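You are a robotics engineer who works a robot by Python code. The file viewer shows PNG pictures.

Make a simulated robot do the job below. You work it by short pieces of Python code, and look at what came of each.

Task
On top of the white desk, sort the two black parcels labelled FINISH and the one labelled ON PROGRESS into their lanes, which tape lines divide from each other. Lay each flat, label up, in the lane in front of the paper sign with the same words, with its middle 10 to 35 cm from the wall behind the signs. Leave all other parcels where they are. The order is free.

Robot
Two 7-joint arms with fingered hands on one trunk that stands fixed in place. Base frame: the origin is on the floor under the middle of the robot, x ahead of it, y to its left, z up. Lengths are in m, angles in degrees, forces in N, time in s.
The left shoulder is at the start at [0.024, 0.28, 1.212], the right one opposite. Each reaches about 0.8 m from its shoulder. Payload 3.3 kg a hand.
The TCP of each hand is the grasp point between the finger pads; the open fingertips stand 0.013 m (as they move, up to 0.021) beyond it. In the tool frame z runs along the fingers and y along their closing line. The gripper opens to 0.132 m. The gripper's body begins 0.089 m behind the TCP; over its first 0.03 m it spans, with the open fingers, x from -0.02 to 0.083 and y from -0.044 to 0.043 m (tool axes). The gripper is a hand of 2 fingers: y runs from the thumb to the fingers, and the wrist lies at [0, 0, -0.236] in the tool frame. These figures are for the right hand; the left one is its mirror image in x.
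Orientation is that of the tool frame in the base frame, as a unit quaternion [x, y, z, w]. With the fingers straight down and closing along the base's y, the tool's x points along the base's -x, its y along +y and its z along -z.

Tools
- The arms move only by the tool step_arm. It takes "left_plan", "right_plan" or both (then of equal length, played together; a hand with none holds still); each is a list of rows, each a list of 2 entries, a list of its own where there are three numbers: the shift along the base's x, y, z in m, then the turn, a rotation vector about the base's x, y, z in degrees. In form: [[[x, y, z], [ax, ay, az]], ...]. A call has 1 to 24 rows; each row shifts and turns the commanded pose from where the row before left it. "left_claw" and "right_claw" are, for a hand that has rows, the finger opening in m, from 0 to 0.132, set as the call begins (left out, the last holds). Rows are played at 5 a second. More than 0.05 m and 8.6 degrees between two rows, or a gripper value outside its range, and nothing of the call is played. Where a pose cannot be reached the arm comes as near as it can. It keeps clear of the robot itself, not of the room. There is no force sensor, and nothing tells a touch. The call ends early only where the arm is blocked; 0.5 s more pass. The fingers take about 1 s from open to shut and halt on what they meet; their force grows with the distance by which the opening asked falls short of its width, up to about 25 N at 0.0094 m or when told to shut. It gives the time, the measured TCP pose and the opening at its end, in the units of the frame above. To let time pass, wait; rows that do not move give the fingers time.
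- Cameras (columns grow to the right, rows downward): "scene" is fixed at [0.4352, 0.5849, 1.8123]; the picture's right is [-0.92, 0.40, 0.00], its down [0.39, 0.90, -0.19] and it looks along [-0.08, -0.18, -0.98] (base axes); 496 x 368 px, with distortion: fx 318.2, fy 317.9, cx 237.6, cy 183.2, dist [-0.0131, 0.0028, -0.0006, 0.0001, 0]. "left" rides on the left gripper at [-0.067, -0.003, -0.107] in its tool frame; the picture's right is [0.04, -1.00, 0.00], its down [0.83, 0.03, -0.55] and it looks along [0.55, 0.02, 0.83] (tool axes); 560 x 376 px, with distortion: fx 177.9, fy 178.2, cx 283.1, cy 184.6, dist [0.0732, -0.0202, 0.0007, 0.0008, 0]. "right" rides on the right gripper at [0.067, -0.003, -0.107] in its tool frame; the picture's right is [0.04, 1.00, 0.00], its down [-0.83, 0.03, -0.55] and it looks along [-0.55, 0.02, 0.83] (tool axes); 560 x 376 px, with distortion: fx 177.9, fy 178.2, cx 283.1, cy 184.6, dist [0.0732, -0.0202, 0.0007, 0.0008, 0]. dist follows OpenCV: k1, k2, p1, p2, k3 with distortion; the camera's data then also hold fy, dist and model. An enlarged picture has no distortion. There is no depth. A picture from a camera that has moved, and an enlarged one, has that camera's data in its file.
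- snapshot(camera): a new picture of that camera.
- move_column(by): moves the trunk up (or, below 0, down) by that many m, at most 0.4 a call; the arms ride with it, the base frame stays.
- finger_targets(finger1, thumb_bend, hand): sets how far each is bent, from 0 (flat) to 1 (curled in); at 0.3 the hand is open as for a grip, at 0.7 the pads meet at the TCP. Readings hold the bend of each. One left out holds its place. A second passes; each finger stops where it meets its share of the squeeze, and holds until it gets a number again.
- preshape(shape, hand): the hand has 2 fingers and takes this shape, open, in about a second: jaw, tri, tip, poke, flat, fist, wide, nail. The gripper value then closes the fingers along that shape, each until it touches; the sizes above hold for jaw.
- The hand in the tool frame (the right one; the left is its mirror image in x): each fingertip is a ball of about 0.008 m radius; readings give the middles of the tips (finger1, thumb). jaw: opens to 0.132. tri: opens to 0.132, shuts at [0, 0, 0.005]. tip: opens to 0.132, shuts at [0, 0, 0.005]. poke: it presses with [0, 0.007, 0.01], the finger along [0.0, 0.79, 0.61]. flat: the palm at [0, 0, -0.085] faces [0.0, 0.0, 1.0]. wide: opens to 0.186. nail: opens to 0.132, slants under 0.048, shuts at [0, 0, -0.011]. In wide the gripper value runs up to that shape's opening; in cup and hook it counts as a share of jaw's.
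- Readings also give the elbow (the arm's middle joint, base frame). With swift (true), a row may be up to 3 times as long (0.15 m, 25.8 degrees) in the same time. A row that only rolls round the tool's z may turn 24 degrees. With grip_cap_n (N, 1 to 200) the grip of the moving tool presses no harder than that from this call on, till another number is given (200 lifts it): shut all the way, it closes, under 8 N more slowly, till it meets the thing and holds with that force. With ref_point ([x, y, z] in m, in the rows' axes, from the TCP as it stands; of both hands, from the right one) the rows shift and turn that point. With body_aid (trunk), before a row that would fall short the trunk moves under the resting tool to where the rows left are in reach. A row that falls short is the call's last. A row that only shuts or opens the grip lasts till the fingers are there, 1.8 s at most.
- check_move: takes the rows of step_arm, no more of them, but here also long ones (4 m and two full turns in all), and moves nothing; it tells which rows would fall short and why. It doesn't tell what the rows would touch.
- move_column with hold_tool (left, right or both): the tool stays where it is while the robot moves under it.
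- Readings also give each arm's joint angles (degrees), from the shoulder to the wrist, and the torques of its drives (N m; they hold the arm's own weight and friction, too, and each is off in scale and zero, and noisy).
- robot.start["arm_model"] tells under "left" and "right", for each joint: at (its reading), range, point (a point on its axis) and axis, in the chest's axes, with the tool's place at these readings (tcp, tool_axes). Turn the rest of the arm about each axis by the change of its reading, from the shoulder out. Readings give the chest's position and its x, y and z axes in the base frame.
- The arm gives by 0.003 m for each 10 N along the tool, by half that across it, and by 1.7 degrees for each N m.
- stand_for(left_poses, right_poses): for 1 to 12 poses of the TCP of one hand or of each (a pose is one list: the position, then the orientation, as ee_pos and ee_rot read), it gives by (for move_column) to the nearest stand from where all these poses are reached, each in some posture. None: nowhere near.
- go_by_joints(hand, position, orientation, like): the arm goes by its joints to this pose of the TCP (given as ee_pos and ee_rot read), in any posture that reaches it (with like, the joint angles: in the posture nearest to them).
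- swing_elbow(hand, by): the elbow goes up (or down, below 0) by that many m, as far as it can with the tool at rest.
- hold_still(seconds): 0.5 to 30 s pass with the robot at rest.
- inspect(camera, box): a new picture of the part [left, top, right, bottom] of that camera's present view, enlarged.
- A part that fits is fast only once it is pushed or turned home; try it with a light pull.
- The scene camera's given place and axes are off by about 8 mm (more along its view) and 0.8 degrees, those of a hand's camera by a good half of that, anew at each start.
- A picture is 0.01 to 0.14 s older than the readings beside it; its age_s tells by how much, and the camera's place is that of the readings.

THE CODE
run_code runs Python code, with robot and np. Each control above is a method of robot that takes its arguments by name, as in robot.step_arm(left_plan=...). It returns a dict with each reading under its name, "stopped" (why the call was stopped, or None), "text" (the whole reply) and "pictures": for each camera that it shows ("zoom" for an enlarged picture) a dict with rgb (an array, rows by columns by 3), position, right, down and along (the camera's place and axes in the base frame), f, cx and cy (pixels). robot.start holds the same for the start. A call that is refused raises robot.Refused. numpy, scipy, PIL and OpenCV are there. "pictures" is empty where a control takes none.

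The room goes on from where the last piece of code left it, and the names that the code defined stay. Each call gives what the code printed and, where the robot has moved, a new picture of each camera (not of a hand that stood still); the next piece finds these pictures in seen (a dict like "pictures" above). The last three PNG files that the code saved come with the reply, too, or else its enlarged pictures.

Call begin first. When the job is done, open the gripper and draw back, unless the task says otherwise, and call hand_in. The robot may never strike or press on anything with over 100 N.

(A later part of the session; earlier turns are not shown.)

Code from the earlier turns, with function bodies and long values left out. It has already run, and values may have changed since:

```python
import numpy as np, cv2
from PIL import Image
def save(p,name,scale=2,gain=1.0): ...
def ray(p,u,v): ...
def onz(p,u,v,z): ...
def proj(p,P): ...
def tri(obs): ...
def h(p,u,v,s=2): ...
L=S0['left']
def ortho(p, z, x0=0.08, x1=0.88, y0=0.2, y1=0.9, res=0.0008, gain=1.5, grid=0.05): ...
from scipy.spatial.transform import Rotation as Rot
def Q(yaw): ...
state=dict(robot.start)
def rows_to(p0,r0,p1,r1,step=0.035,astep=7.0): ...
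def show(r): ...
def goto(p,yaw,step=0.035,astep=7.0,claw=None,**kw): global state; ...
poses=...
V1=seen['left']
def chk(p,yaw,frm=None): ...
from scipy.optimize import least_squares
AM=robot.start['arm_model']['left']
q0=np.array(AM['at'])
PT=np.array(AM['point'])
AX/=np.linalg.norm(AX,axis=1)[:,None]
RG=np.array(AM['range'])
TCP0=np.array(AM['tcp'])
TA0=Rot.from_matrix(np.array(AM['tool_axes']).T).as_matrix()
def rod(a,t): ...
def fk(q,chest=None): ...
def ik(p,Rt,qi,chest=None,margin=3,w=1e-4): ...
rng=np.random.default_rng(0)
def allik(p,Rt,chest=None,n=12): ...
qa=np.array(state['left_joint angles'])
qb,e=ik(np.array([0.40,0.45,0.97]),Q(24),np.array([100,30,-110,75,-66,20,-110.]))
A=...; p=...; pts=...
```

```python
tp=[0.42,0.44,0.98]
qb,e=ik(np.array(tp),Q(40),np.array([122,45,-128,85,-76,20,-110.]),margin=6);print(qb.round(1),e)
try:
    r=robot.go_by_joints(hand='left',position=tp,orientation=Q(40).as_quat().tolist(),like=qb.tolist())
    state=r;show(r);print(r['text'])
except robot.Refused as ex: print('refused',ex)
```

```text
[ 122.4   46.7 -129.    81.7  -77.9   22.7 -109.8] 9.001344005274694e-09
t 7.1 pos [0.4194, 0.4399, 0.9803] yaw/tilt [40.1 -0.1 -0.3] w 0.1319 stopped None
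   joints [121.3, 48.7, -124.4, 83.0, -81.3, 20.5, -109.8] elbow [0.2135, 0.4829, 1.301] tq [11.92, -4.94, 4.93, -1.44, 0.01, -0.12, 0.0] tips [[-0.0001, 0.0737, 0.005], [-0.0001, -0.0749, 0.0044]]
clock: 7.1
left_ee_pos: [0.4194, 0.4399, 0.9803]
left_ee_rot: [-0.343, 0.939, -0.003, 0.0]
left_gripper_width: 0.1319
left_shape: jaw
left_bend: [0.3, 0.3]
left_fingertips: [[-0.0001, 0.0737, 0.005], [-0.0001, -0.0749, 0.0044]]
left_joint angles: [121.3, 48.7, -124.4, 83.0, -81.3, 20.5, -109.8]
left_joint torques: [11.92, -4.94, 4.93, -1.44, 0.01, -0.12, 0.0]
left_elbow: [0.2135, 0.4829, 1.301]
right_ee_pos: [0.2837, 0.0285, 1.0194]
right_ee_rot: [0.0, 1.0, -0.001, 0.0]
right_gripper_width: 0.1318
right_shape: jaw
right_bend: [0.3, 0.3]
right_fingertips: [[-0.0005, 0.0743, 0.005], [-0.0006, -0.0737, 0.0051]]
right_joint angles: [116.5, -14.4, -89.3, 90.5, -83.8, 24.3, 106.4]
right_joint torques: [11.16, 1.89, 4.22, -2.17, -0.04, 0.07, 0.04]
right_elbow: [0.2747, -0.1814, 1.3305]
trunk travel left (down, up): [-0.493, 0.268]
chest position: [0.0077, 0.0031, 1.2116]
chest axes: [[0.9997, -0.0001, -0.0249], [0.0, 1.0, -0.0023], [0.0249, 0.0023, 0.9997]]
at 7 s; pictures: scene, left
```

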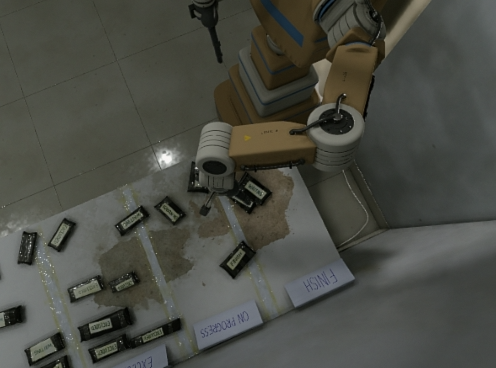

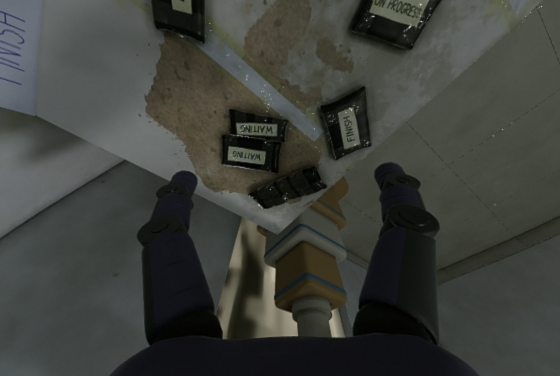

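```python
V2=seen['left']
CH={0.0:(np.array(state['chest position']),np.array(state['chest axes']).T)}
r=robot.move_column(by=-0.1);state=r;show(r);print(r['text'])
CH[-0.1]=(np.array(state['chest position']),np.array(state['chest axes']).T)
for p in poses:
    print(np.round(p,3), robot.stand_for(left_poses=[p])['text'])
```

```text
t 8.9 pos [0.4204, 0.4408, 0.881] yaw/tilt [40.1 -0.1 -0.2] w 0.1319 stopped None
   joints [122.3, 50.4, -121.0, 84.5, -83.8, 18.7, -109.7] elbow [0.2163, 0.4894, 1.1991] tq [11.2, -4.52, 5.18, -1.06, 0.15, -0.12, 0.0] tips [[-0.0001, 0.0737, 0.005], [-0.0001, -0.0749, 0.0044]]
clock: 8.9
left_ee_pos: [0.4204, 0.4408, 0.881]
left_ee_rot: [-0.343, 0.939, -0.002, 0.0]
left_gripper_width: 0.1319
left_shape: jaw
left_bend: [0.3, 0.3]
left_fingertips: [[-0.0001, 0.0737, 0.005], [-0.0001, -0.0749, 0.0044]]
left_joint angles: [122.3, 50.4, -121.0, 84.5, -83.8, 18.7, -109.7]
left_joint torques: [11.2, -4.52, 5.18, -1.06, 0.15, -0.12, 0.0]
left_elbow: [0.2163, 0.4894, 1.1991]
right_ee_pos: [0.2818, 0.0281, 0.9211]
right_ee_rot: [0.0, 1.0, -0.001, 0.0]
right_gripper_width: 0.1318
right_shape: jaw
right_bend: [0.3, 0.3]
right_fingertips: [[-0.0005, 0.0743, 0.005], [-0.0006, -0.0737, 0.0051]]
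right_joint angles: [118.7, -14.4, -88.4, 92.2, -83.9, 24.3, 108.3]
right_joint torques: [10.42, 1.34, 4.08, -2.93, 0.08, -0.01, -0.04]
right_elbow: [0.2784, -0.1809, 1.2313]
trunk travel left (down, up): [-0.393, 0.368]
chest position: [0.0151, 0.0029, 1.1117]
chest axes: [[0.9983, -0.0001, -0.0586], [0.0, 1.0, -0.0022], [0.0586, 0.0022, 0.9983]]
[ 0.458  0.633  0.775 -0.208  0.978  0.     0.   ] by: None
[ 0.468  0.33   0.775 -0.508  0.862  0.     0.   ] by: 0.0
[ 0.603  0.395  0.775 -0.843  0.537  0.     0.   ] by: None
[ 0.22   0.635  0.775 -0.707  0.707  0.     0.   ] by: 0.0
[ 0.34   0.635  0.775 -0.707  0.707  0.     0.   ] by: -0.1
[ 0.57   0.62   0.775 -0.707  0.707  0.     0.   ] by: None
at 9 s; pictures: scene, right, left
```

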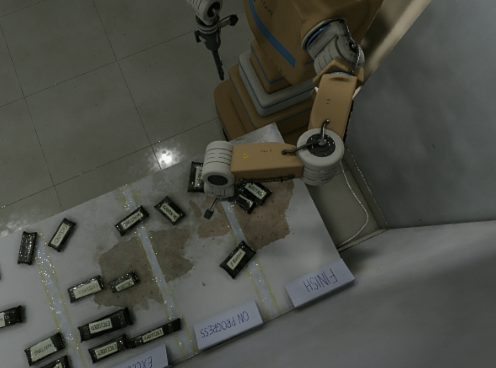

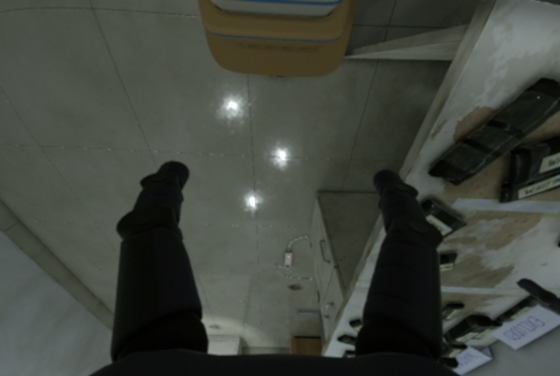

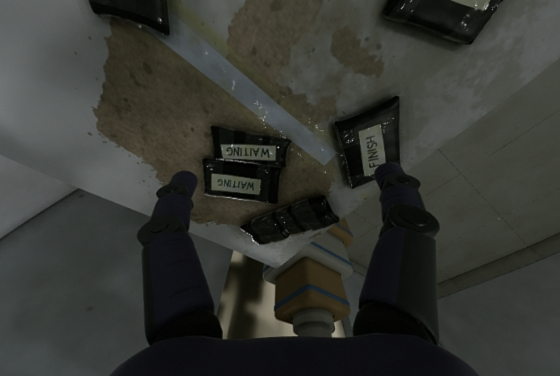

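```python
V3=seen['left']
def gray(im): return cv2.cvtColor(im,cv2.COLOR_RGB2GRAY).astype(np.float32)
def hp(g): return g-cv2.GaussianBlur(g,(0,0),8)
def best_z(pa,pb,box,zs,res=0.001):
    out=[]
    for z in zs:
        a=hp(gray(ortho(pa,z,*box,res=res,gain=1,grid=0)));b=hp(gray(ortho(pb,z,*box,res=res,gain=1,grid=0)))
        m=6
        c=cv2.matchTemplate(a,b[m:-m,m:-m],cv2.TM_CCOEFF_NORMED)
        out.append((c[m,m],z,c.max(),np.unravel_index(c.argmax(),c.shape)))
    return max(out,key=lambda o:o[0])
zs=np.arange(0.74,0.80,0.001)
for nm,box in [('stain',(0.22,0.38,0.53,0.65)),('stain2',(0.44,0.55,0.42,0.55)),('tape end',(0.39,0.435,0.34,0.40)),('labelA',(0.44,0.50,0.29,0.36)),('wait1',(0.28,0.335,0.41,0.48))]:
    print(nm)
    for a,b,n in [(V1,V3,'13'),(V2,V3,'23'),(L,V3,'03'),(L,V1,'01'),(V1,V2,'12')]:
        print('   ',n,best_z(a,b,box,zs))
zr=robot.inspect(camera='right',box=[400,60,560,290])['pictures']['zoom'];save(zr,'a.png',2,1.6)
zl=robot.inspect(camera='left',box=[190,70,430,250])['pictures']['zoom'];save(zl,'b.png',2,2.0)
```

```text
stain
    13 (np.float32(0.5577643), np.float64(0.74), np.float32(0.59925365), (np.int64(5), np.int64(7)))
    23 (np.float32(0.8843977), np.float64(0.74), np.float32(0.94254255), (np.int64(5), np.int64(6)))
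    03 (np.float32(0.714941), np.float64(0.749), np.float32(0.9207068), (np.int64(4), np.int64(6)))
    01 (np.float32(0.5790986), np.float64(0.746), np.float32(0.59031844), (np.int64(6), np.int64(7)))
    12 (np.float32(0.61295915), np.float64(0.74), np.float32(0.61295915), (np.int64(6), np.int64(6)))
stain2
    13 (np.float32(0.2416799), np.float64(0.74), np.float32(0.29731077), (np.int64(4), np.int64(6)))
    23 (np.float32(0.091821454), np.float64(0.74), np.float32(0.11438399), (np.int64(5), np.int64(6)))
    03 (np.float32(0.08373217), np.float64(0.753), np.float32(0.09070936), (np.int64(5), np.int64(6)))
    01 (np.float32(0.26551092), np.float64(0.747), np.float32(0.26551092), (np.int64(6), np.int64(6)))
    12 (np.float32(0.5164966), np.float64(0.74), np.float32(0.5164966), (np.int64(6), np.int64(6)))
tape end
    13 (np.float32(0.73328847), np.float64(0.74), np.float32(0.7610102), (np.int64(4), np.int64(6)))
    23 (np.float32(0.8374042), np.float64(0.748), np.float32(0.87013006), (np.int64(5), np.int64(5)))
    03 (np.float32(0.6730827), np.float64(0.749), np.float32(0.7193525), (np.int64(5), np.int64(6)))
    01 (np.float32(0.7693128), np.float64(0.747), np.float32(0.7693128), (np.int64(6), np.int64(6)))
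    12 (np.float32(0.7409466), np.float64(0.74), np.float32(0.7409466), (np.int64(6), np.int64(6)))
labelA
    13 (np.float32(0.7637832), np.float64(0.763), np.float32(0.86857903), (np.int64(4), np.int64(7)))
    23 (np.float32(0.8100606), np.float64(0.767), np.float32(0.8100606), (np.int64(6), np.int64(6)))
    03 (np.float32(0.3699242), np.float64(0.743), np.float32(0.38051206), (np.int64(5), np.int64(6)))
    01 (np.float32(0.33973852), np.float64(0.764), np.float32(0.34659198), (np.int64(7), np.int64(6)))
    12 (np.float32(0.9519069), np.float64(0.758), np.float32(0.9519069), (np.int64(6), np.int64(6)))
wait1
    13 (np.float32(0.84022677), np.float64(0.74), np.float32(0.92112315), (np.int64(6), np.int64(7)))
    23 (np.float32(0.87064517), np.float64(0.764), np.float32(0.91634417), (np.int64(5), np.int64(5)))
    03 (np.float32(0.7606568), np.float64(0.767), np.float32(0.8236271), (np.int64(5), np.int64(6)))
    01 (np.float32(0.8222012), np.float64(0.765), np.float32(0.8222012), (np.int64(6), np.int64(6)))
    12 (np.float32(0.90857387), np.float64(0.757), np.float32(0.90857387), (np.int64(6), np.int64(6)))
at 9 s; pictures: a.png, b.png
```

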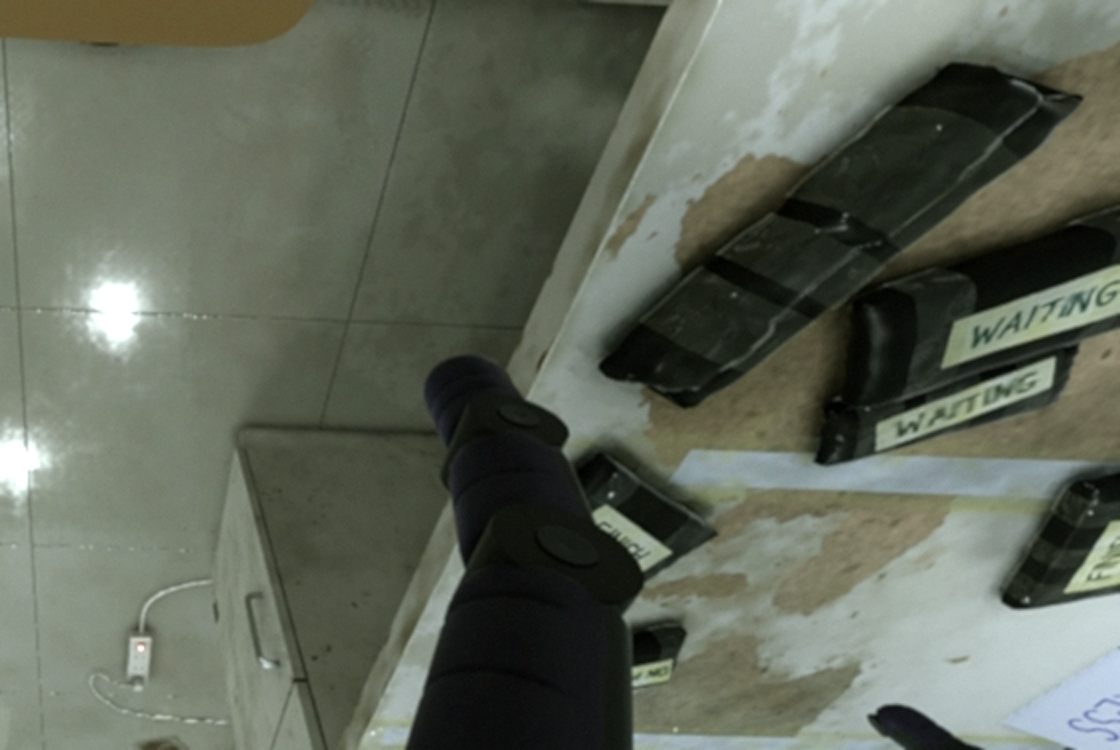

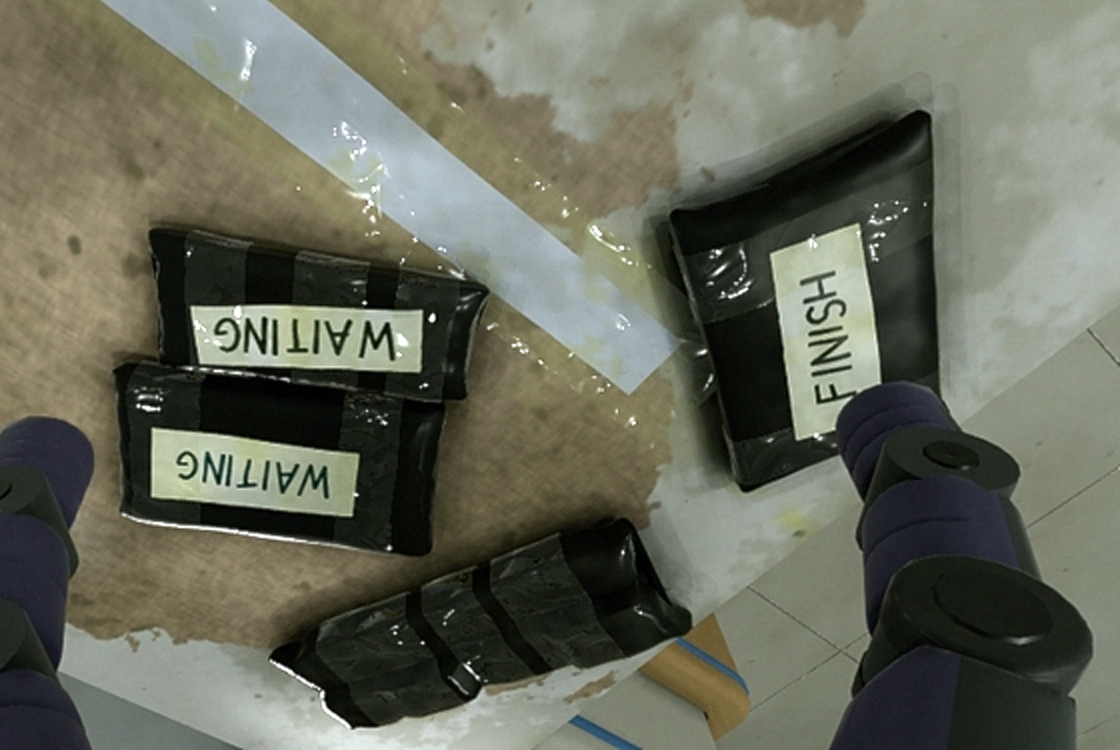

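```python
print(chk([0.468,0.33,0.87],61))
r=goto([0.468,0.33,0.87],61)
V4=robot.snapshot(camera='left')['pictures']['left']
Image.fromarray(ortho(V4,0.762,0.3,0.65,0.2,0.5,res=0.0004,gain=2,grid=0.02)).save('a.png')
```

```text
every row is in reach
left fingertips at the last pose, as now bent (base frame): [[0.403, 0.365, 0.864], [0.533, 0.293, 0.864]]
t 10.2 pos [0.4671, 0.3296, 0.8686] yaw/tilt [60.8  0.1  0.2] w 0.1319 stopped None
   joints [118.0, 30.8, -123.0, 79.5, -74.9, 24.1, -73.5] elbow [0.2775, 0.4078, 1.2101] tq [14.28, -2.16, 4.92, -1.85, 0.17, -0.13, -0.06] tips [[-0.0001, 0.0737, 0.005], [-0.0001, -0.0749, 0.0044]]
at 10 s; pictures: scene, left, a.png
```

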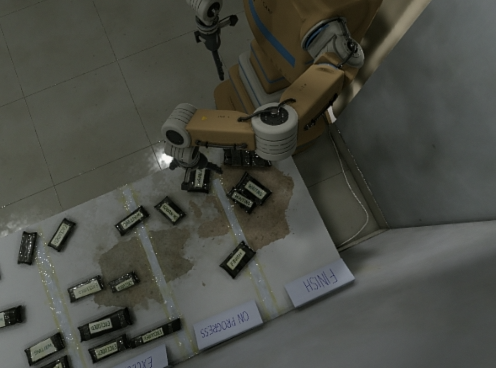

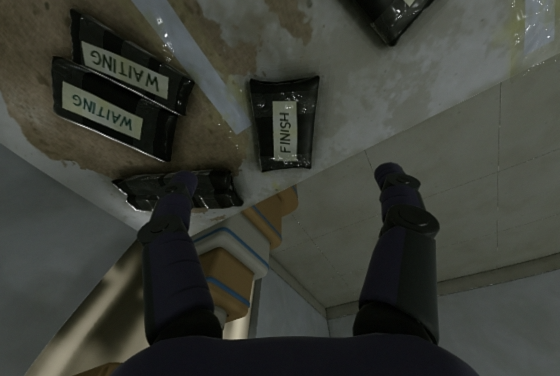

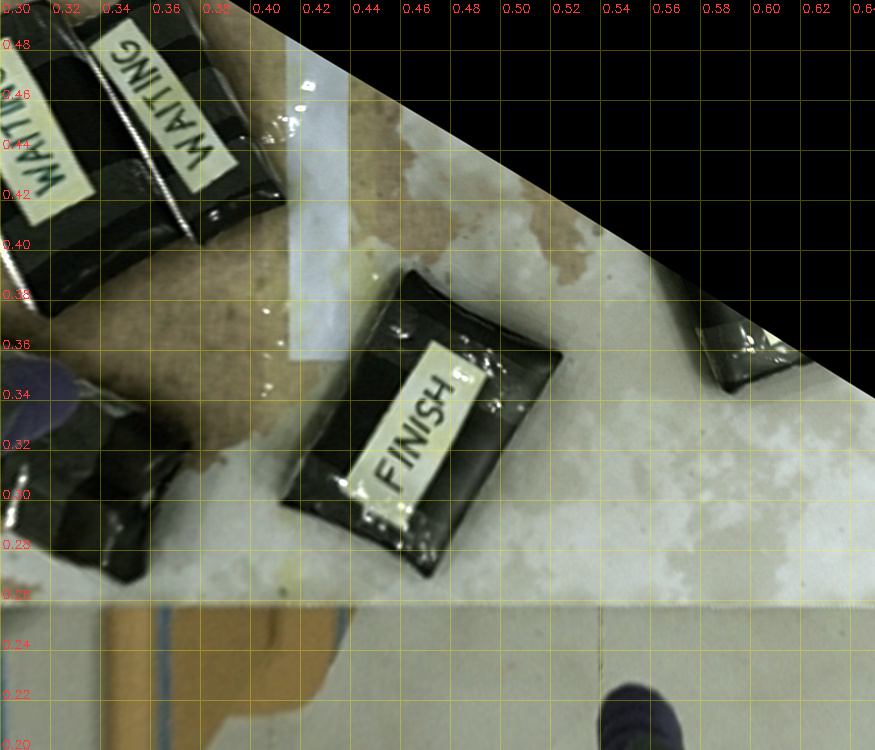

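```python
def corr(p,c):
    # c: rotvec (deg) and shift (m) in camera axes
    M=np.stack([p['right'],p['down'],p['along']],1).astype(float)
    M2=M@Rot.from_rotvec(c[:3],degrees=True).as_matrix()
    q=dict(p);q['right'],q['down'],q['along']=M2.T;q['position']=np.array(p['position'])+M@np.array(c[3:6]);return q
def subpix(c):
    j,i=np.unravel_index(c.argmax(),c.shape)
    if not(0<i<c.shape[1]-1 and 0<j<c.shape[0]-1): return None
    dx=0.5*(c[j,i-1]-c[j,i+1])/(c[j,i-1]-2*c[j,i]+c[j,i+1]);dy=0.5*(c[j-1,i]-c[j+1,i])/(c[j-1,i]-2*c[j,i]+c[j+1,i])
    return i+dx,j+dy,c[j,i]
def matches(views,zd,c=np.zeros(6),box=(0.12,0.78,0.22,0.86),res=0.001):
    O=[ortho(corr(v,c),zd,*box,res=res,gain=1,grid=0) for v in views]
    G=[];OK=[]
    for o in O:
        g=gray(o);dark=(g<42).astype(np.uint8)
        OK.append(cv2.dilate(dark,np.ones((9,9)))==0)
        med=cv2.medianBlur(g.astype(np.uint8),7).astype(np.float32)
        g=np.minimum(g,med+10)
        rb=o[...,0].astype(np.float32)-o[...,2]
        G.append(np.dstack([hp(cv2.GaussianBlur(g,(0,0),1)),hp(cv2.GaussianBlur(rb,(0,0),1))]))
    out=[];w=16;m=8
    for a in range(len(views)):
        for b in range(a+1,len(views)):
            for j in range(w+m,O[0].shape[0]-w-m,14):
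                for i in range(w+m,O[0].shape[1]-w-m,14):
                    X=np.array([box[0]+i*res,box[3]-j*res,zd])
                    if not(0.175<X[0] and 0.28<X[1]<0.74): continue
                    if not(OK[a][j-w:j+w+1,i-w:i+w+1].all() and OK[b][j-w:j+w+1,i-w:i+w+1].all()): continue
                    t=G[a][j-w:j+w+1,i-w:i+w+1]
                    gy,gx=np.gradient(t[...,0]);ev=np.linalg.eigvalsh([[np.mean(gx*gx),np.mean(gx*gy)],[np.mean(gx*gy),np.mean(gy*gy)]])
                    if ev[0]<0.25 or ev[0]<0.2*ev[1]: continue
                    s=subpix(cv2.matchTemplate(G[b][j-w-m:j+w+m+1,i-w-m:i+w+m+1],t,cv2.TM_CCOEFF_NORMED))
                    if s is None or s[2]<0.8: continue
                    Xb=X+np.array([(s[0]-m)*res,-(s[1]-m)*res,0])
                    out.append((a,b,proj(corr(views[a],c),X)[0],proj(corr(views[b],c),Xb)[0]))
    return out
def nrm(p,u,v):
    o,d=ray(p,u,v);M=np.stack([p['right'],p['down'],p['along']],1);return np.linalg.solve(M,d)
def fit(views,ms,z0):
    da=np.array([nrm(views[a],*ua) for a,b,ua,ub in ms]);db=np.array([nrm(views[b],*ub) for a,b,ua,ub in ms])
    ia=np.array([m[0] for m in ms]);ib=np.array([m[1] for m in ms]);n=len(views)
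    def f(x):
        vs=[corr(corr(v,x[:6]),x[7+6*k:13+6*k]) for k,v in enumerate(views)]
        Ms=np.array([np.stack([v['right'],v['down'],v['along']],1) for v in vs]);Os=np.array([v['position'] for v in vs])
        def P(i,d):
            D=np.einsum('nij,nj->ni',Ms[i],d);return Os[i]+D*((x[6]-Os[i][:,2])/D[:,2])[:,None]
        e=(P(ia,da)-P(ib,db))[:,:2].ravel()/0.001
        e=np.sign(e)*np.sqrt(2*(np.sqrt(1+e*e)-1))
        return np.r_[e,x[:3]/0.4,x[3:6]/0.003,(x[7:].reshape(n,6)/np.array([.1,.1,.1,.0004,.0004,.0004])).ravel()]
    s=least_squares(f,np.r_[np.zeros(6),z0,np.zeros(6*n)],x_scale=np.r_[[1,1,1,.01,.01,.01],.01,[1,1,1,.01,.01,.01]*n])
    C=np.linalg.inv(s.jac.T@s.jac)
    print('n',len(ms),'rms',np.sqrt(np.mean(s.fun[:2*len(ms)]**2)).round(3),'c',s.x[:6].round(4),'z',s.x[6].round(4),'sd',np.sqrt(np.diag(C))[:7].round(4))
    return s.x[:6],s.x[6]
views=[L,V1,V2,V3,V4]
ms=matches(views,0.748);cL,zd=fit(views,ms,0.748)
ms=matches(views,zd,cL);cL,zd=fit(views,ms,zd)
# finger tips as seen by the camera
Rt=Rot.from_quat(state['left_ee_rot'])
tips=Rt.apply(np.array(state['left_fingertips']))+state['left_ee_pos']
print(proj(V4,tips),proj(corr(V4,cL),tips))
im=cv2.resize(np.clip(V4['rgb']*2.5,0,255).astype(np.uint8),None,fx=4,fy=4,interpolation=cv2.INTER_CUBIC)
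for cc,col in[(np.zeros(6),(255,0,0)),(cL,(0,255,0))]:
    for uv,t in zip(proj(corr(V4,cc),tips),tips):
        cv2.circle(im,(int((uv[0]+.5)*4),int((uv[1]+.5)*4)),int(4*178*0.008/((t-V4['position'])@V4['along'])),col,1)
Image.fromarray(im[500:1000,550:1800]).save('a.png')
```

```text
n 811 rms 0.188 c [-0.3765  0.0919  0.2217  0.0011 -0.0018 -0.0016] z 0.7468 sd [0.0909 0.126  0.1751 0.0008 0.0018 0.0025 0.0031]
n 815 rms 0.181 c [-0.3725  0.0894  0.2395  0.0009 -0.0017 -0.0015] z 0.7466 sd [0.0933 0.1257 0.1747 0.0008 0.0018 0.0025 0.0031]
[[181.27497575 177.08403682]
 [392.21836474 170.22936033]] [[180.7613332  178.81136288]
 [389.05908611 171.28101747]]
at 10 s; pictures: a.png
```

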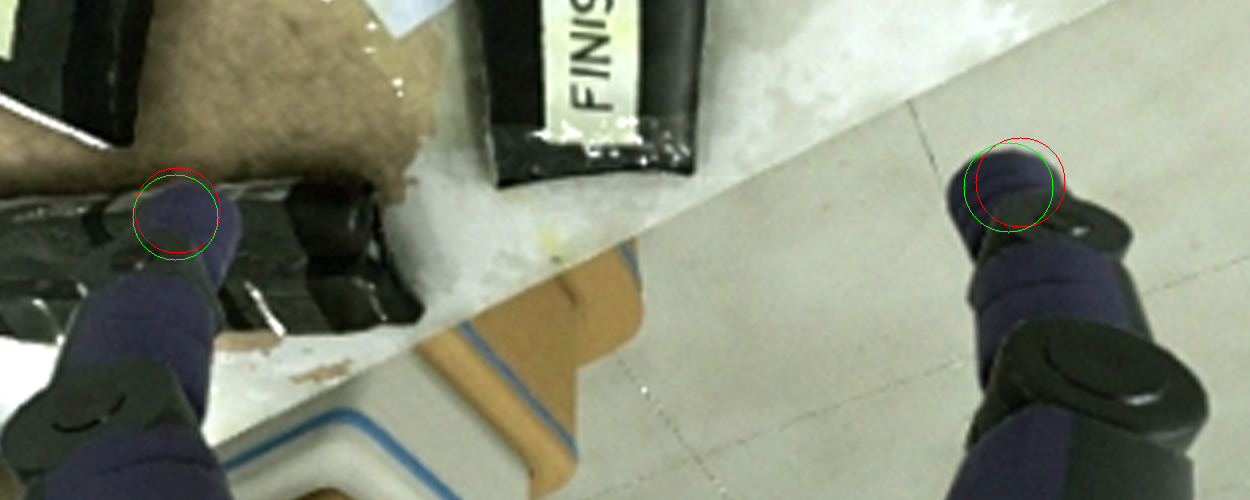

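```python
cv=[corr(v,cL) for v in views]
for a,b,n in [(1,3,'13'),(2,3,'23'),(1,4,'14'),(2,4,'24'),(3,4,'34')]:
    print('A',n,best_z(cv[a],cv[b],(0.445,0.495,0.30,0.36),zs,res=0.0005)[:3])
for a,b,n in [(0,1,'01'),(1,2,'12')]:
    print('B',n,best_z(cv[a],cv[b],(0.42,0.45,0.605,0.64),zs,res=0.0005)[:3])
print('C',best_z(cv[1],cv[2],(0.58,0.62,0.355,0.39),zs,res=0.0005)[:3])
ims=[ortho(cv[k],0.757,0.38,0.56,0.24,0.42,res=0.0004,gain=2,grid=0.02) for k in (1,2,3,4)]
Image.fromarray(np.vstack([np.hstack(ims[:2]),np.hstack(ims[2:])])).save('a.png')
r=robot.step_arm(left_plan=[[[0,0,0],[0,0,0]]],left_claw=0.07);state=r;show(r)
r=robot.step_arm(left_plan=[[[0,0,0],[0,0,0]]],left_claw=0.10);state=r;show(r)
```

```text
A 13 (np.float32(0.898395), np.float64(0.767), np.float32(0.9273608))
A 23 (np.float32(0.8962282), np.float64(0.767), np.float32(0.9298121))
A 14 (np.float32(0.86439353), np.float64(0.767), np.float32(0.91801435))
A 24 (np.float32(0.9026643), np.float64(0.768), np.float32(0.9026643))
A 34 (np.float32(0.8988013), np.float64(0.768), np.float32(0.9164457))
B 01 (np.float32(0.9173116), np.float64(0.763), np.float32(0.96468574))
B 12 (np.float32(0.5911469), np.float64(0.765), np.float32(0.60695434))
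C (np.float32(0.63709736), np.float64(0.758), np.float32(0.65996134))
t 12.1 pos [0.4668, 0.3286, 0.8671] yaw/tilt [60.8  0.2  0.1] w 0.0697 stopped None
   joints [117.9, 30.8, -123.0, 79.3, -74.8, 24.1, -73.7] elbow [0.2777, 0.4075, 1.2106] tq [13.85, -2.26, 4.5, -1.96, 0.06, -0.06, -0.02] tips [[-0.0007, 0.0418, 0.0053], [0.0004, -0.0441, 0.0048]]
t 13.3 pos [0.4668, 0.3286, 0.867] yaw/tilt [60.8  0.2  0.1] w 0.1001 stopped None
   joints [117.9, 30.8, -123.0, 79.3, -74.8, 24.1, -73.7] elbow [0.2777, 0.4075, 1.2106] tq [13.96, -2.26, 4.67, -1.94, 0.05, -0.05, -0.04] tips [[0.0, 0.0587, 0.0056], [0.0002, -0.0586, 0.0053]]
at 13 s; pictures: scene, left, a.png
```

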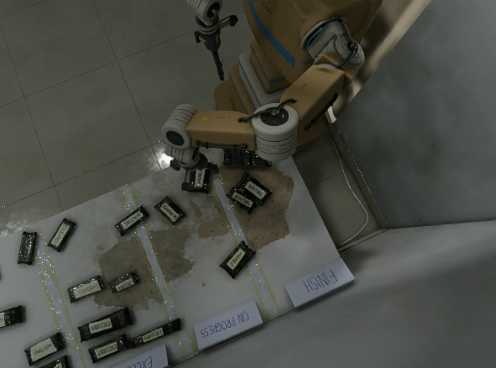

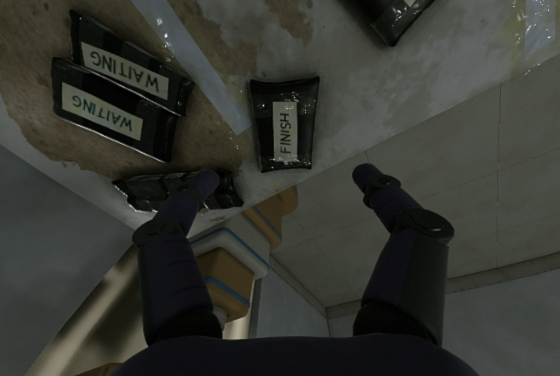

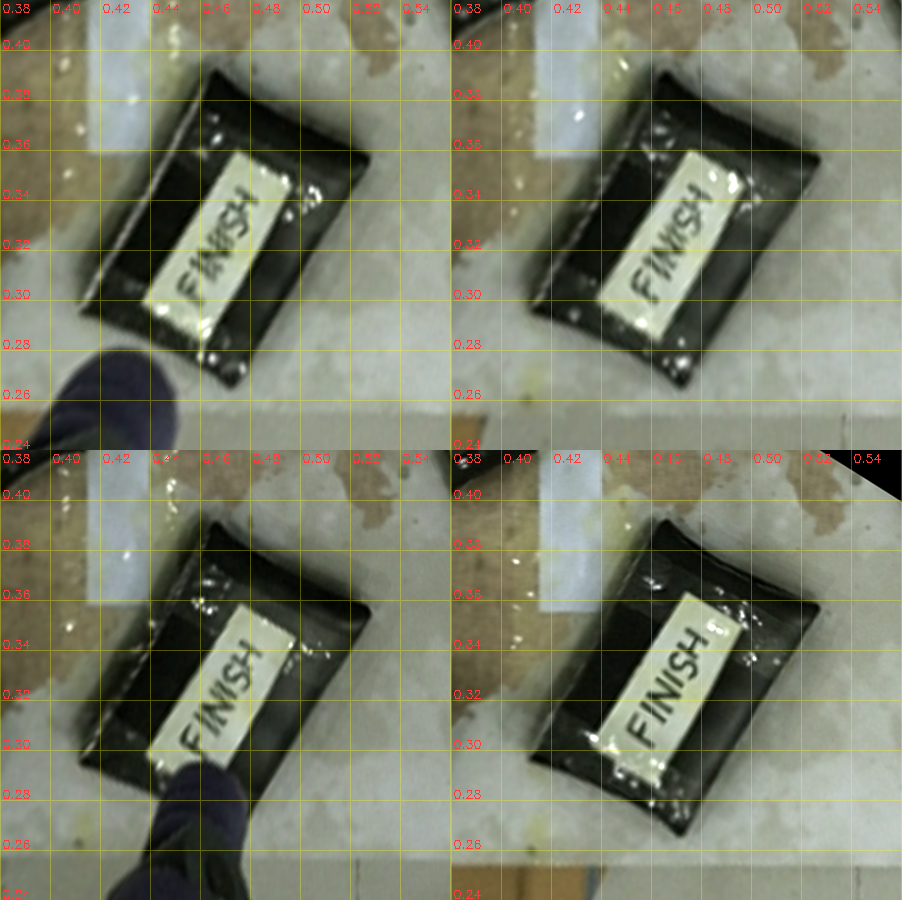

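```python
r=goto([0.470,0.328,0.80],60,step=0.02)
r=goto([0.470,0.328,0.778],60,step=0.01)
V5=robot.snapshot(camera='left')['pictures']['left']
save(V5,'a.png',2,2.0)
```

```text
t 14.4 pos [0.4707, 0.3294, 0.8024] yaw/tilt [60.3 -0.1 -0.1] w 0.1005 stopped None
   joints [109.2, 31.0, -123.6, 77.8, -68.1, 18.4, -73.4] elbow [0.2894, 0.4078, 1.1688] tq [14.76, -1.32, 4.88, -1.38, 0.16, -0.13, -0.02] tips [[0.0, 0.0587, 0.0056], [0.0002, -0.0594, 0.0048]]
t 15.4 pos [0.4702, 0.3271, 0.7772] yaw/tilt [59.6  0.1 -0.1] w 0.1005 stopped None
   joints [106.0, 30.7, -123.8, 77.1, -65.6, 16.5, -73.5] elbow [0.2889, 0.4104, 1.153] tq [13.93, -1.7, 4.69, -1.43, 0.17, -0.14, 0.02] tips [[0.0, 0.0587, 0.0056], [0.0002, -0.0594, 0.0048]]
at 15 s; pictures: scene, left, a.png
```

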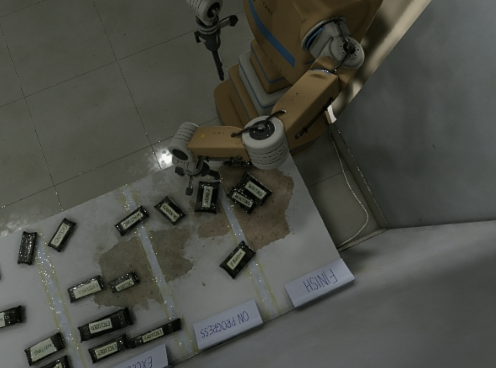

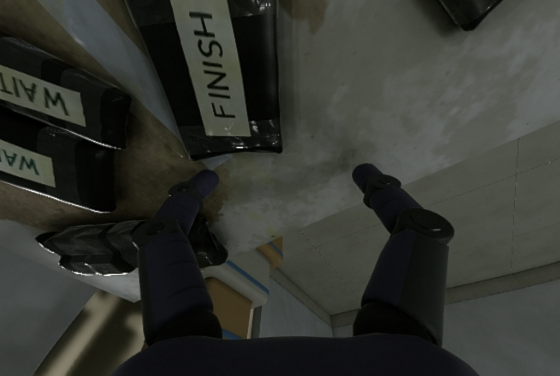

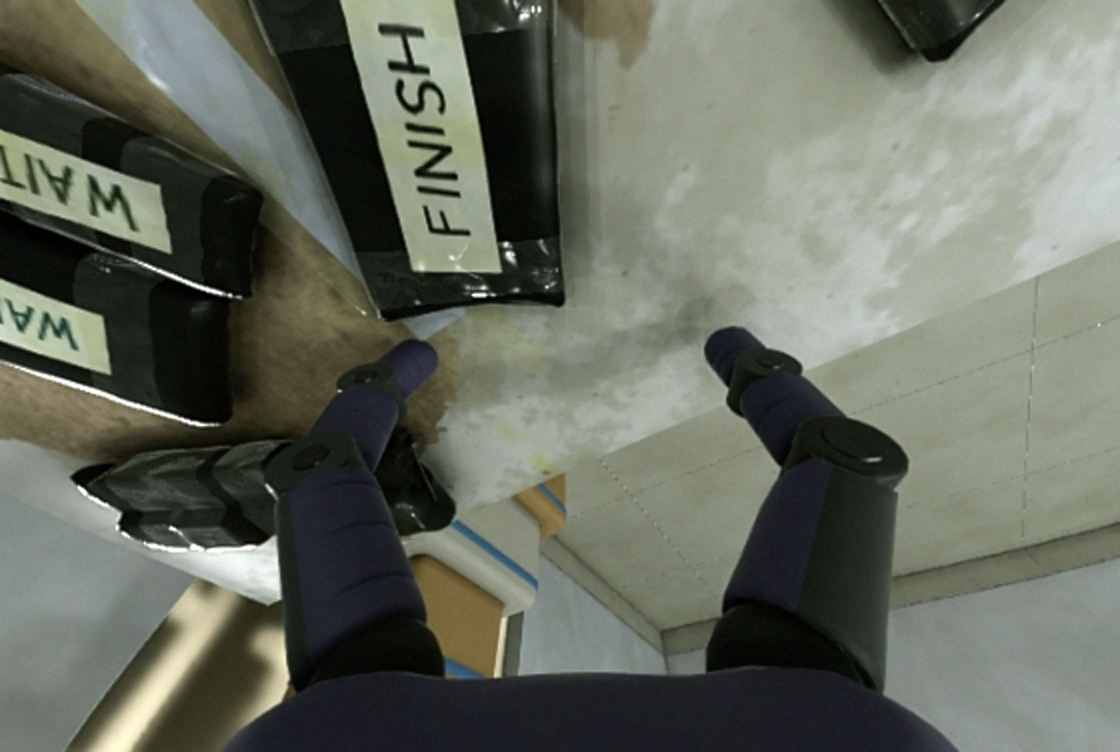

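```python
r=goto([0.470,0.328,0.87],60,step=0.025)
r=goto([0.470,0.39,0.87],60,step=0.025)
V6=robot.snapshot(camera='left')['pictures']['left']
Image.fromarray(np.hstack([ortho(corr(v,cL),0.757,0.34,0.58,0.24,0.50,res=0.0004,gain=2,grid=0.02) for v in (V5,V6)])).save('a.png')
zz=robot.inspect(camera='scene',box=[100,125,380,368])['pictures']['zoom']
Image.fromarray(ortho(zz,0.75)).save('b.png')
```

```text
t 16.5 pos [0.4701, 0.3281, 0.8695] yaw/tilt [60.3 -0.3 -0.2] w 0.1005 stopped None
   joints [117.5, 31.2, -121.4, 78.8, -75.7, 23.5, -74.8] elbow [0.2744, 0.4102, 1.2066] tq [13.16, -2.68, 4.17, -2.07, 0.01, -0.01, -0.09] tips [[0.0, 0.0587, 0.0056], [0.0002, -0.0594, 0.0048]]
t 17.6 pos [0.4699, 0.3906, 0.8706] yaw/tilt [60.3  0.2  0.4] w 0.1005 stopped None
   joints [120.1, 35.3, -128.6, 74.2, -74.7, 26.5, -84.7] elbow [0.2627, 0.4303, 1.2082] tq [13.92, -3.92, 4.17, -2.42, -0.03, -0.06, -0.03] tips [[0.0, 0.0587, 0.0056], [0.0002, -0.0594, 0.0048]]
at 18 s; pictures: scene, left, a.png, b.png
```

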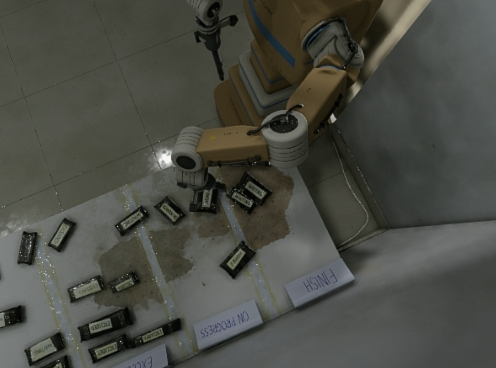

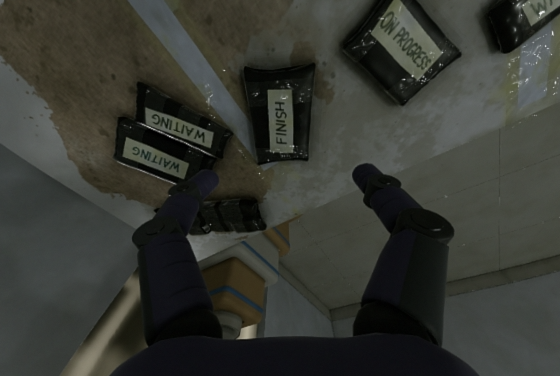

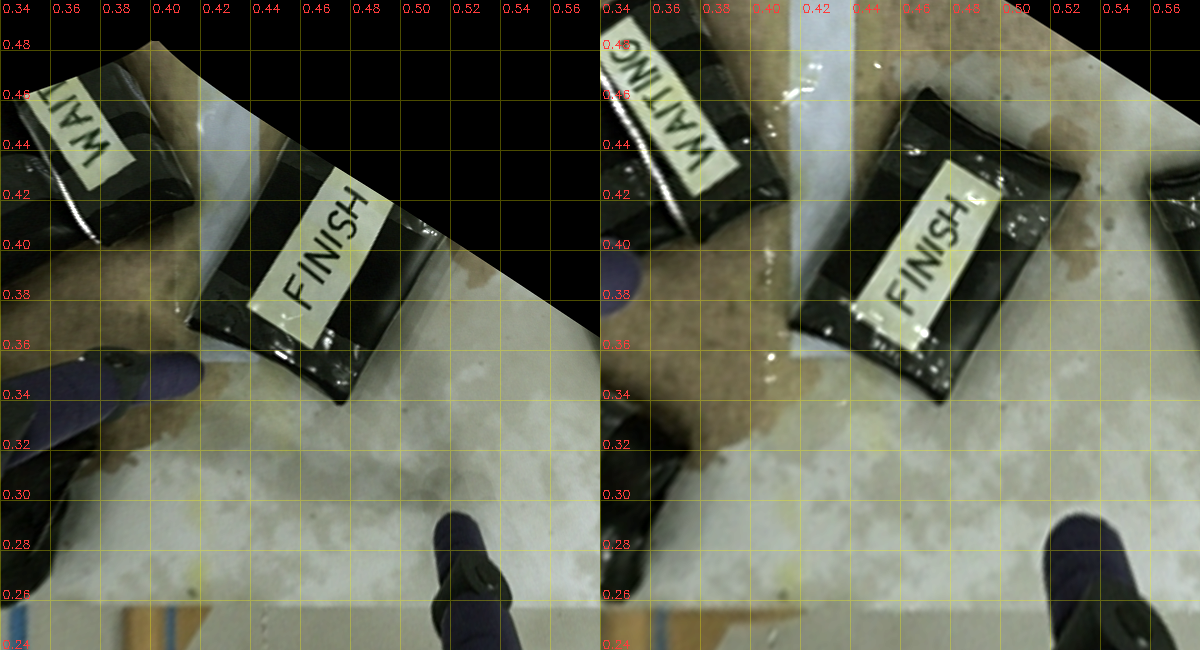

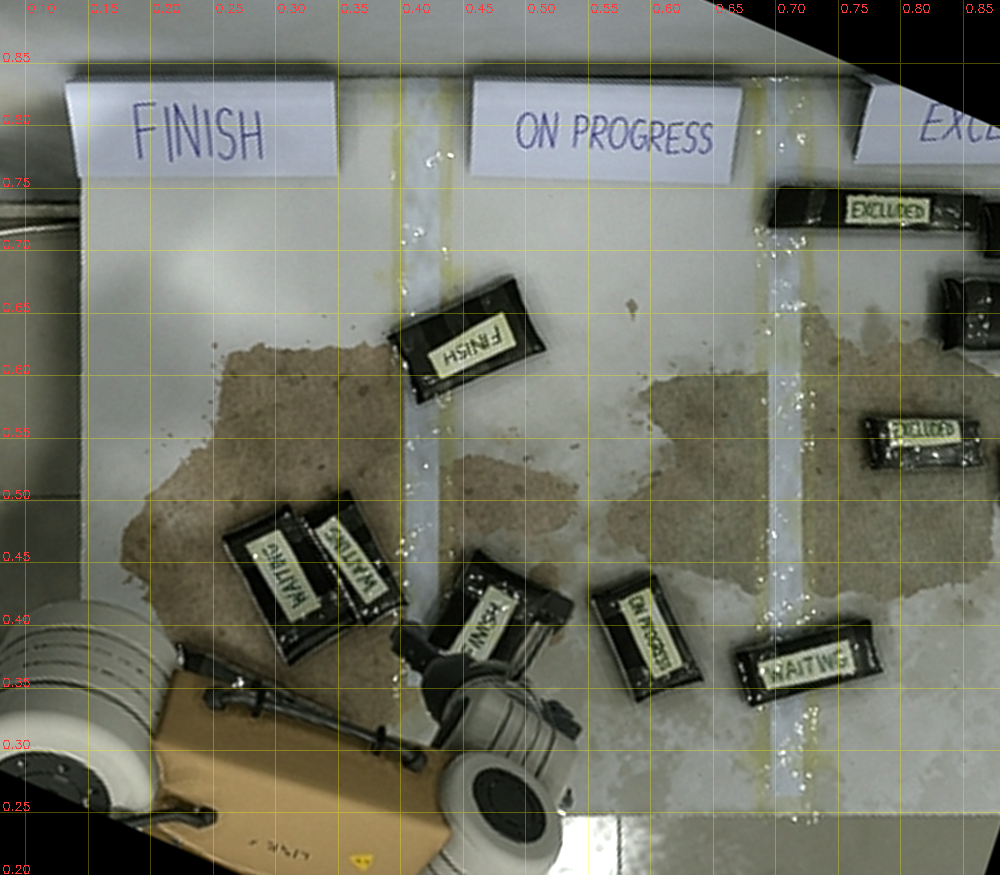

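```python
r=goto([0.477,0.401,0.83],60,step=0.02,claw=0.09)
r=goto([0.477,0.401,0.785],60,step=0.012)
V7=robot.snapshot(camera='left')['pictures']['left']
save(V7,'a.png',2,2.0)
def tipsw(r): return Rot.from_quat(r['left_ee_rot']).apply(np.array(r['left_fingertips']))+r['left_ee_pos']
def omap(v,z,box,res=0.0004,marks=(),gain=2):
    im=ortho(corr(v,cL),z,*box,res=res,gain=gain,grid=0.02)
    for m in marks: cv2.circle(im,(int((m[0]-box[0])/res),int((box[3]-m[1])/res)),int(0.008/res),(0,255,0),1)
    return im
Image.fromarray(omap(V7,0.757,(0.36,0.60,0.30,0.50),marks=tipsw(state))).save('b.png')
```

```text
t 18.6 pos [0.477, 0.4013, 0.8291] yaw/tilt [59.7  0.  -0.2] w 0.088 stopped None
   joints [114.3, 35.6, -129.6, 70.6, -69.8, 24.7, -86.8] elbow [0.2716, 0.4307, 1.1828] tq [14.26, -2.36, 4.51, -1.92, 0.18, -0.13, -0.02] tips [[-0.0011, 0.0518, 0.0053], [0.0008, -0.0538, 0.0047]]
t 19.9 pos [0.4774, 0.4013, 0.7846] yaw/tilt [59.8 -0.1 -0.1] w 0.0891 stopped None
   joints [106.0, 36.1, -125.8, 68.2, -67.2, 19.7, -87.4] elbow [0.277, 0.4304, 1.1528] tq [13.88, -1.68, 4.19, -1.74, 0.18, -0.14, -0.03] tips [[0.0, 0.0514, 0.0054], [0.0008, -0.0538, 0.0047]]
at 20 s; pictures: scene, left, a.png, b.png
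```

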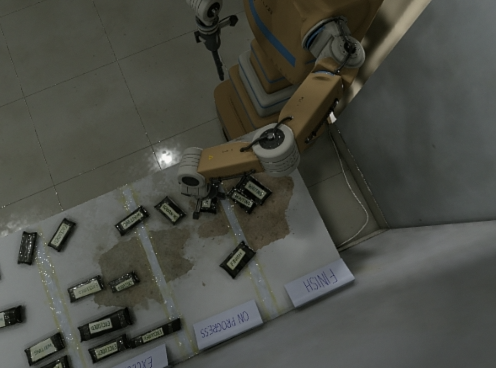

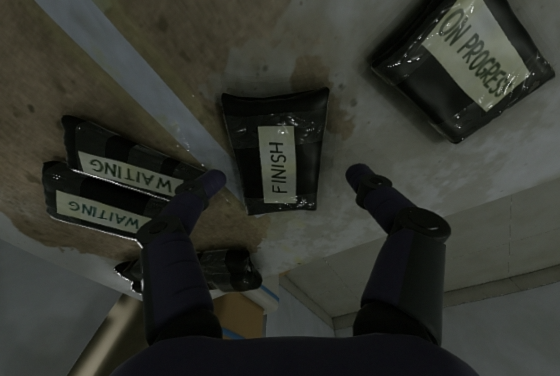

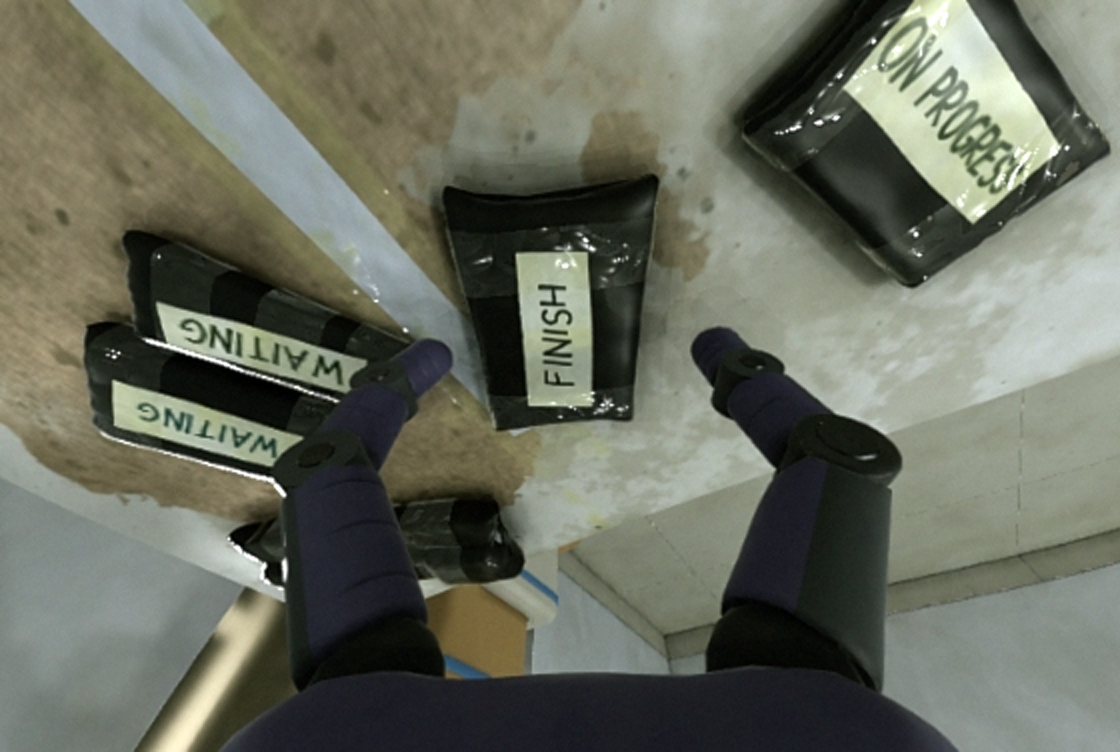

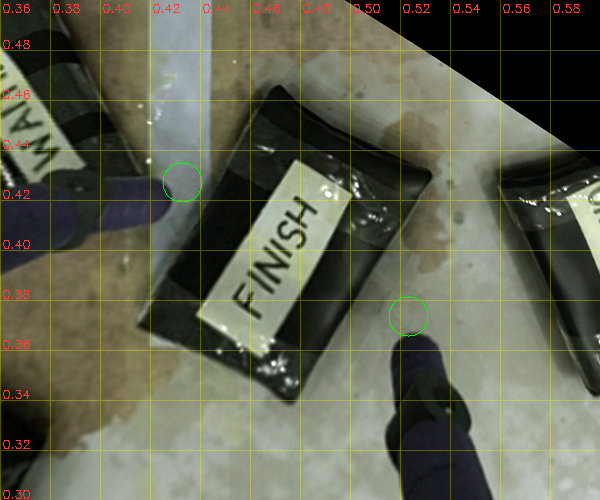

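```python
def rel(d,n=1,rot=(0,0,0),**kw):
    global state
    r=robot.step_arm(left_plan=[[[x/n for x in d],[x/n for x in rot]] for _ in range(n)],**kw);state=r;show(r);return r
rel([0,0,-0.012],2)
for i in range(3): rel([0,0,-0.003])
V8=robot.snapshot(camera='left')['pictures']['left']
save(V8,'a.png',2,2.0)
```

```text
t 20.7 pos [0.4774, 0.3995, 0.7742] yaw/tilt [59.7 -0.1 -0.1] w 0.0891 stopped None
   joints [104.4, 35.9, -125.8, 67.7, -65.9, 19.1, -87.3] elbow [0.2768, 0.4298, 1.1457] tq [14.0, -1.9, 4.47, -1.62, 0.19, -0.12, 0.03] tips [[0.0, 0.0514, 0.0054], [0.0008, -0.0538, 0.0047]]
t 21.1 pos [0.4769, 0.4003, 0.7701] yaw/tilt [59.7 -0.1 -0.1] w 0.0891 stopped None
   joints [104.0, 35.9, -125.8, 67.4, -65.5, 19.0, -87.4] elbow [0.2792, 0.4346, 1.1475] tq [14.36, -1.87, 4.04, -1.63, 0.13, -0.14, -0.03] tips [[0.0, 0.0514, 0.0054], [0.0008, -0.0538, 0.0047]]
t 21.8 pos [0.4784, 0.4017, 0.7671] yaw/tilt [59.7 -0.1 -0.1] w 0.0891 stopped None
   joints [103.5, 35.6, -125.8, 67.0, -65.2, 18.9, -87.4] elbow [0.2796, 0.4323, 1.144] tq [14.73, -1.53, 4.34, -1.62, 0.08, -0.12, -0.01] tips [[0.0, 0.0514, 0.0054], [0.0008, -0.0538, 0.0047]]
t 22.4 pos [0.4767, 0.3996, 0.7662] yaw/tilt [59.7 -0.1 -0.1] w 0.0891 stopped None
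   joints [103.1, 35.6, -125.8, 66.9, -64.9, 18.7, -87.4] elbow [0.2805, 0.4307, 1.1402] tq [14.49, -1.23, 4.36, -1.7, -0.01, -0.13, 0.02] tips [[0.0, 0.0514, 0.0054], [0.0008, -0.0538, 0.0047]]
at 22 s; pictures: scene, left, a.png
```

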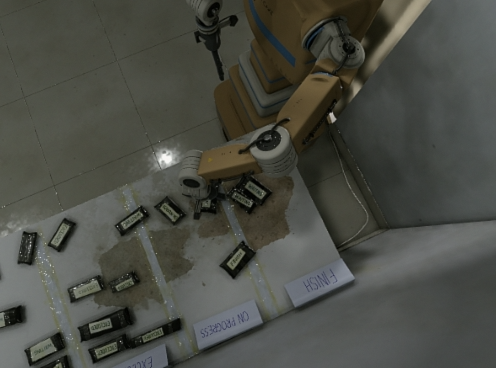

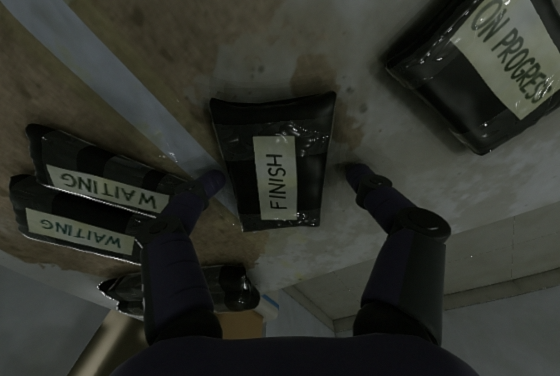

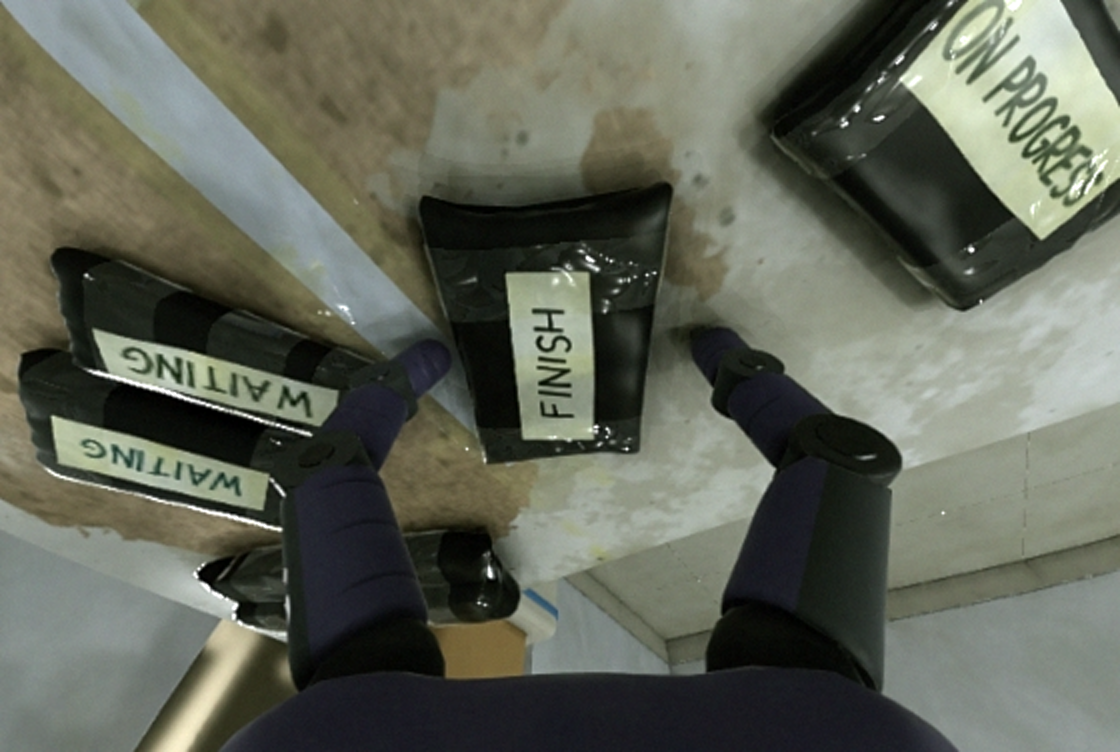

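```python
rel([-0.002,0.0012,-0.0035])
rel([0,0,0],left_claw=0.0,grip_cap_n=12)
rel([0,0,0],2)
V9=robot.snapshot(camera='left')['pictures']['left']
save(V9,'a.png',2,2.0)
```

```text
t 23.0 pos [0.4765, 0.4013, 0.7636] yaw/tilt [59.7  0.  -0. ] w 0.0881 stopped None
   joints [103.0, 35.7, -125.9, 66.9, -64.9, 18.6, -87.4] elbow [0.2798, 0.431, 1.1384] tq [11.85, -1.68, 2.9, -1.56, -0.13, 0.07, -0.04] tips [[-0.0001, 0.0505, 0.0043], [0.0008, -0.0538, 0.0047]]
t 23.9 pos [0.4745, 0.4014, 0.7633] yaw/tilt [59.7  0.1  0.1] w 0.0793 stopped None
   joints [103.0, 35.9, -125.8, 67.3, -64.9, 18.4, -87.3] elbow [0.2795, 0.4336, 1.1395] tq [12.51, -1.61, 3.77, -1.33, 0.45, 0.01, -0.04] tips [[-0.0001, 0.0465, 0.0048], [-0.0007, -0.0486, 0.0051]]
t 24.6 pos [0.4748, 0.4012, 0.7633] yaw/tilt [59.7  0.2  0. ] w 0.0649 stopped None
   joints [103.0, 35.9, -125.8, 67.2, -64.9, 18.4, -87.3] elbow [0.2795, 0.4336, 1.1395] tq [12.42, -1.94, 3.63, -1.27, 0.22, -0.11, -0.05] tips [[0.0002, 0.0404, 0.0041], [0.0004, -0.0425, 0.0047]]
at 25 s; pictures: scene, left, a.png
```

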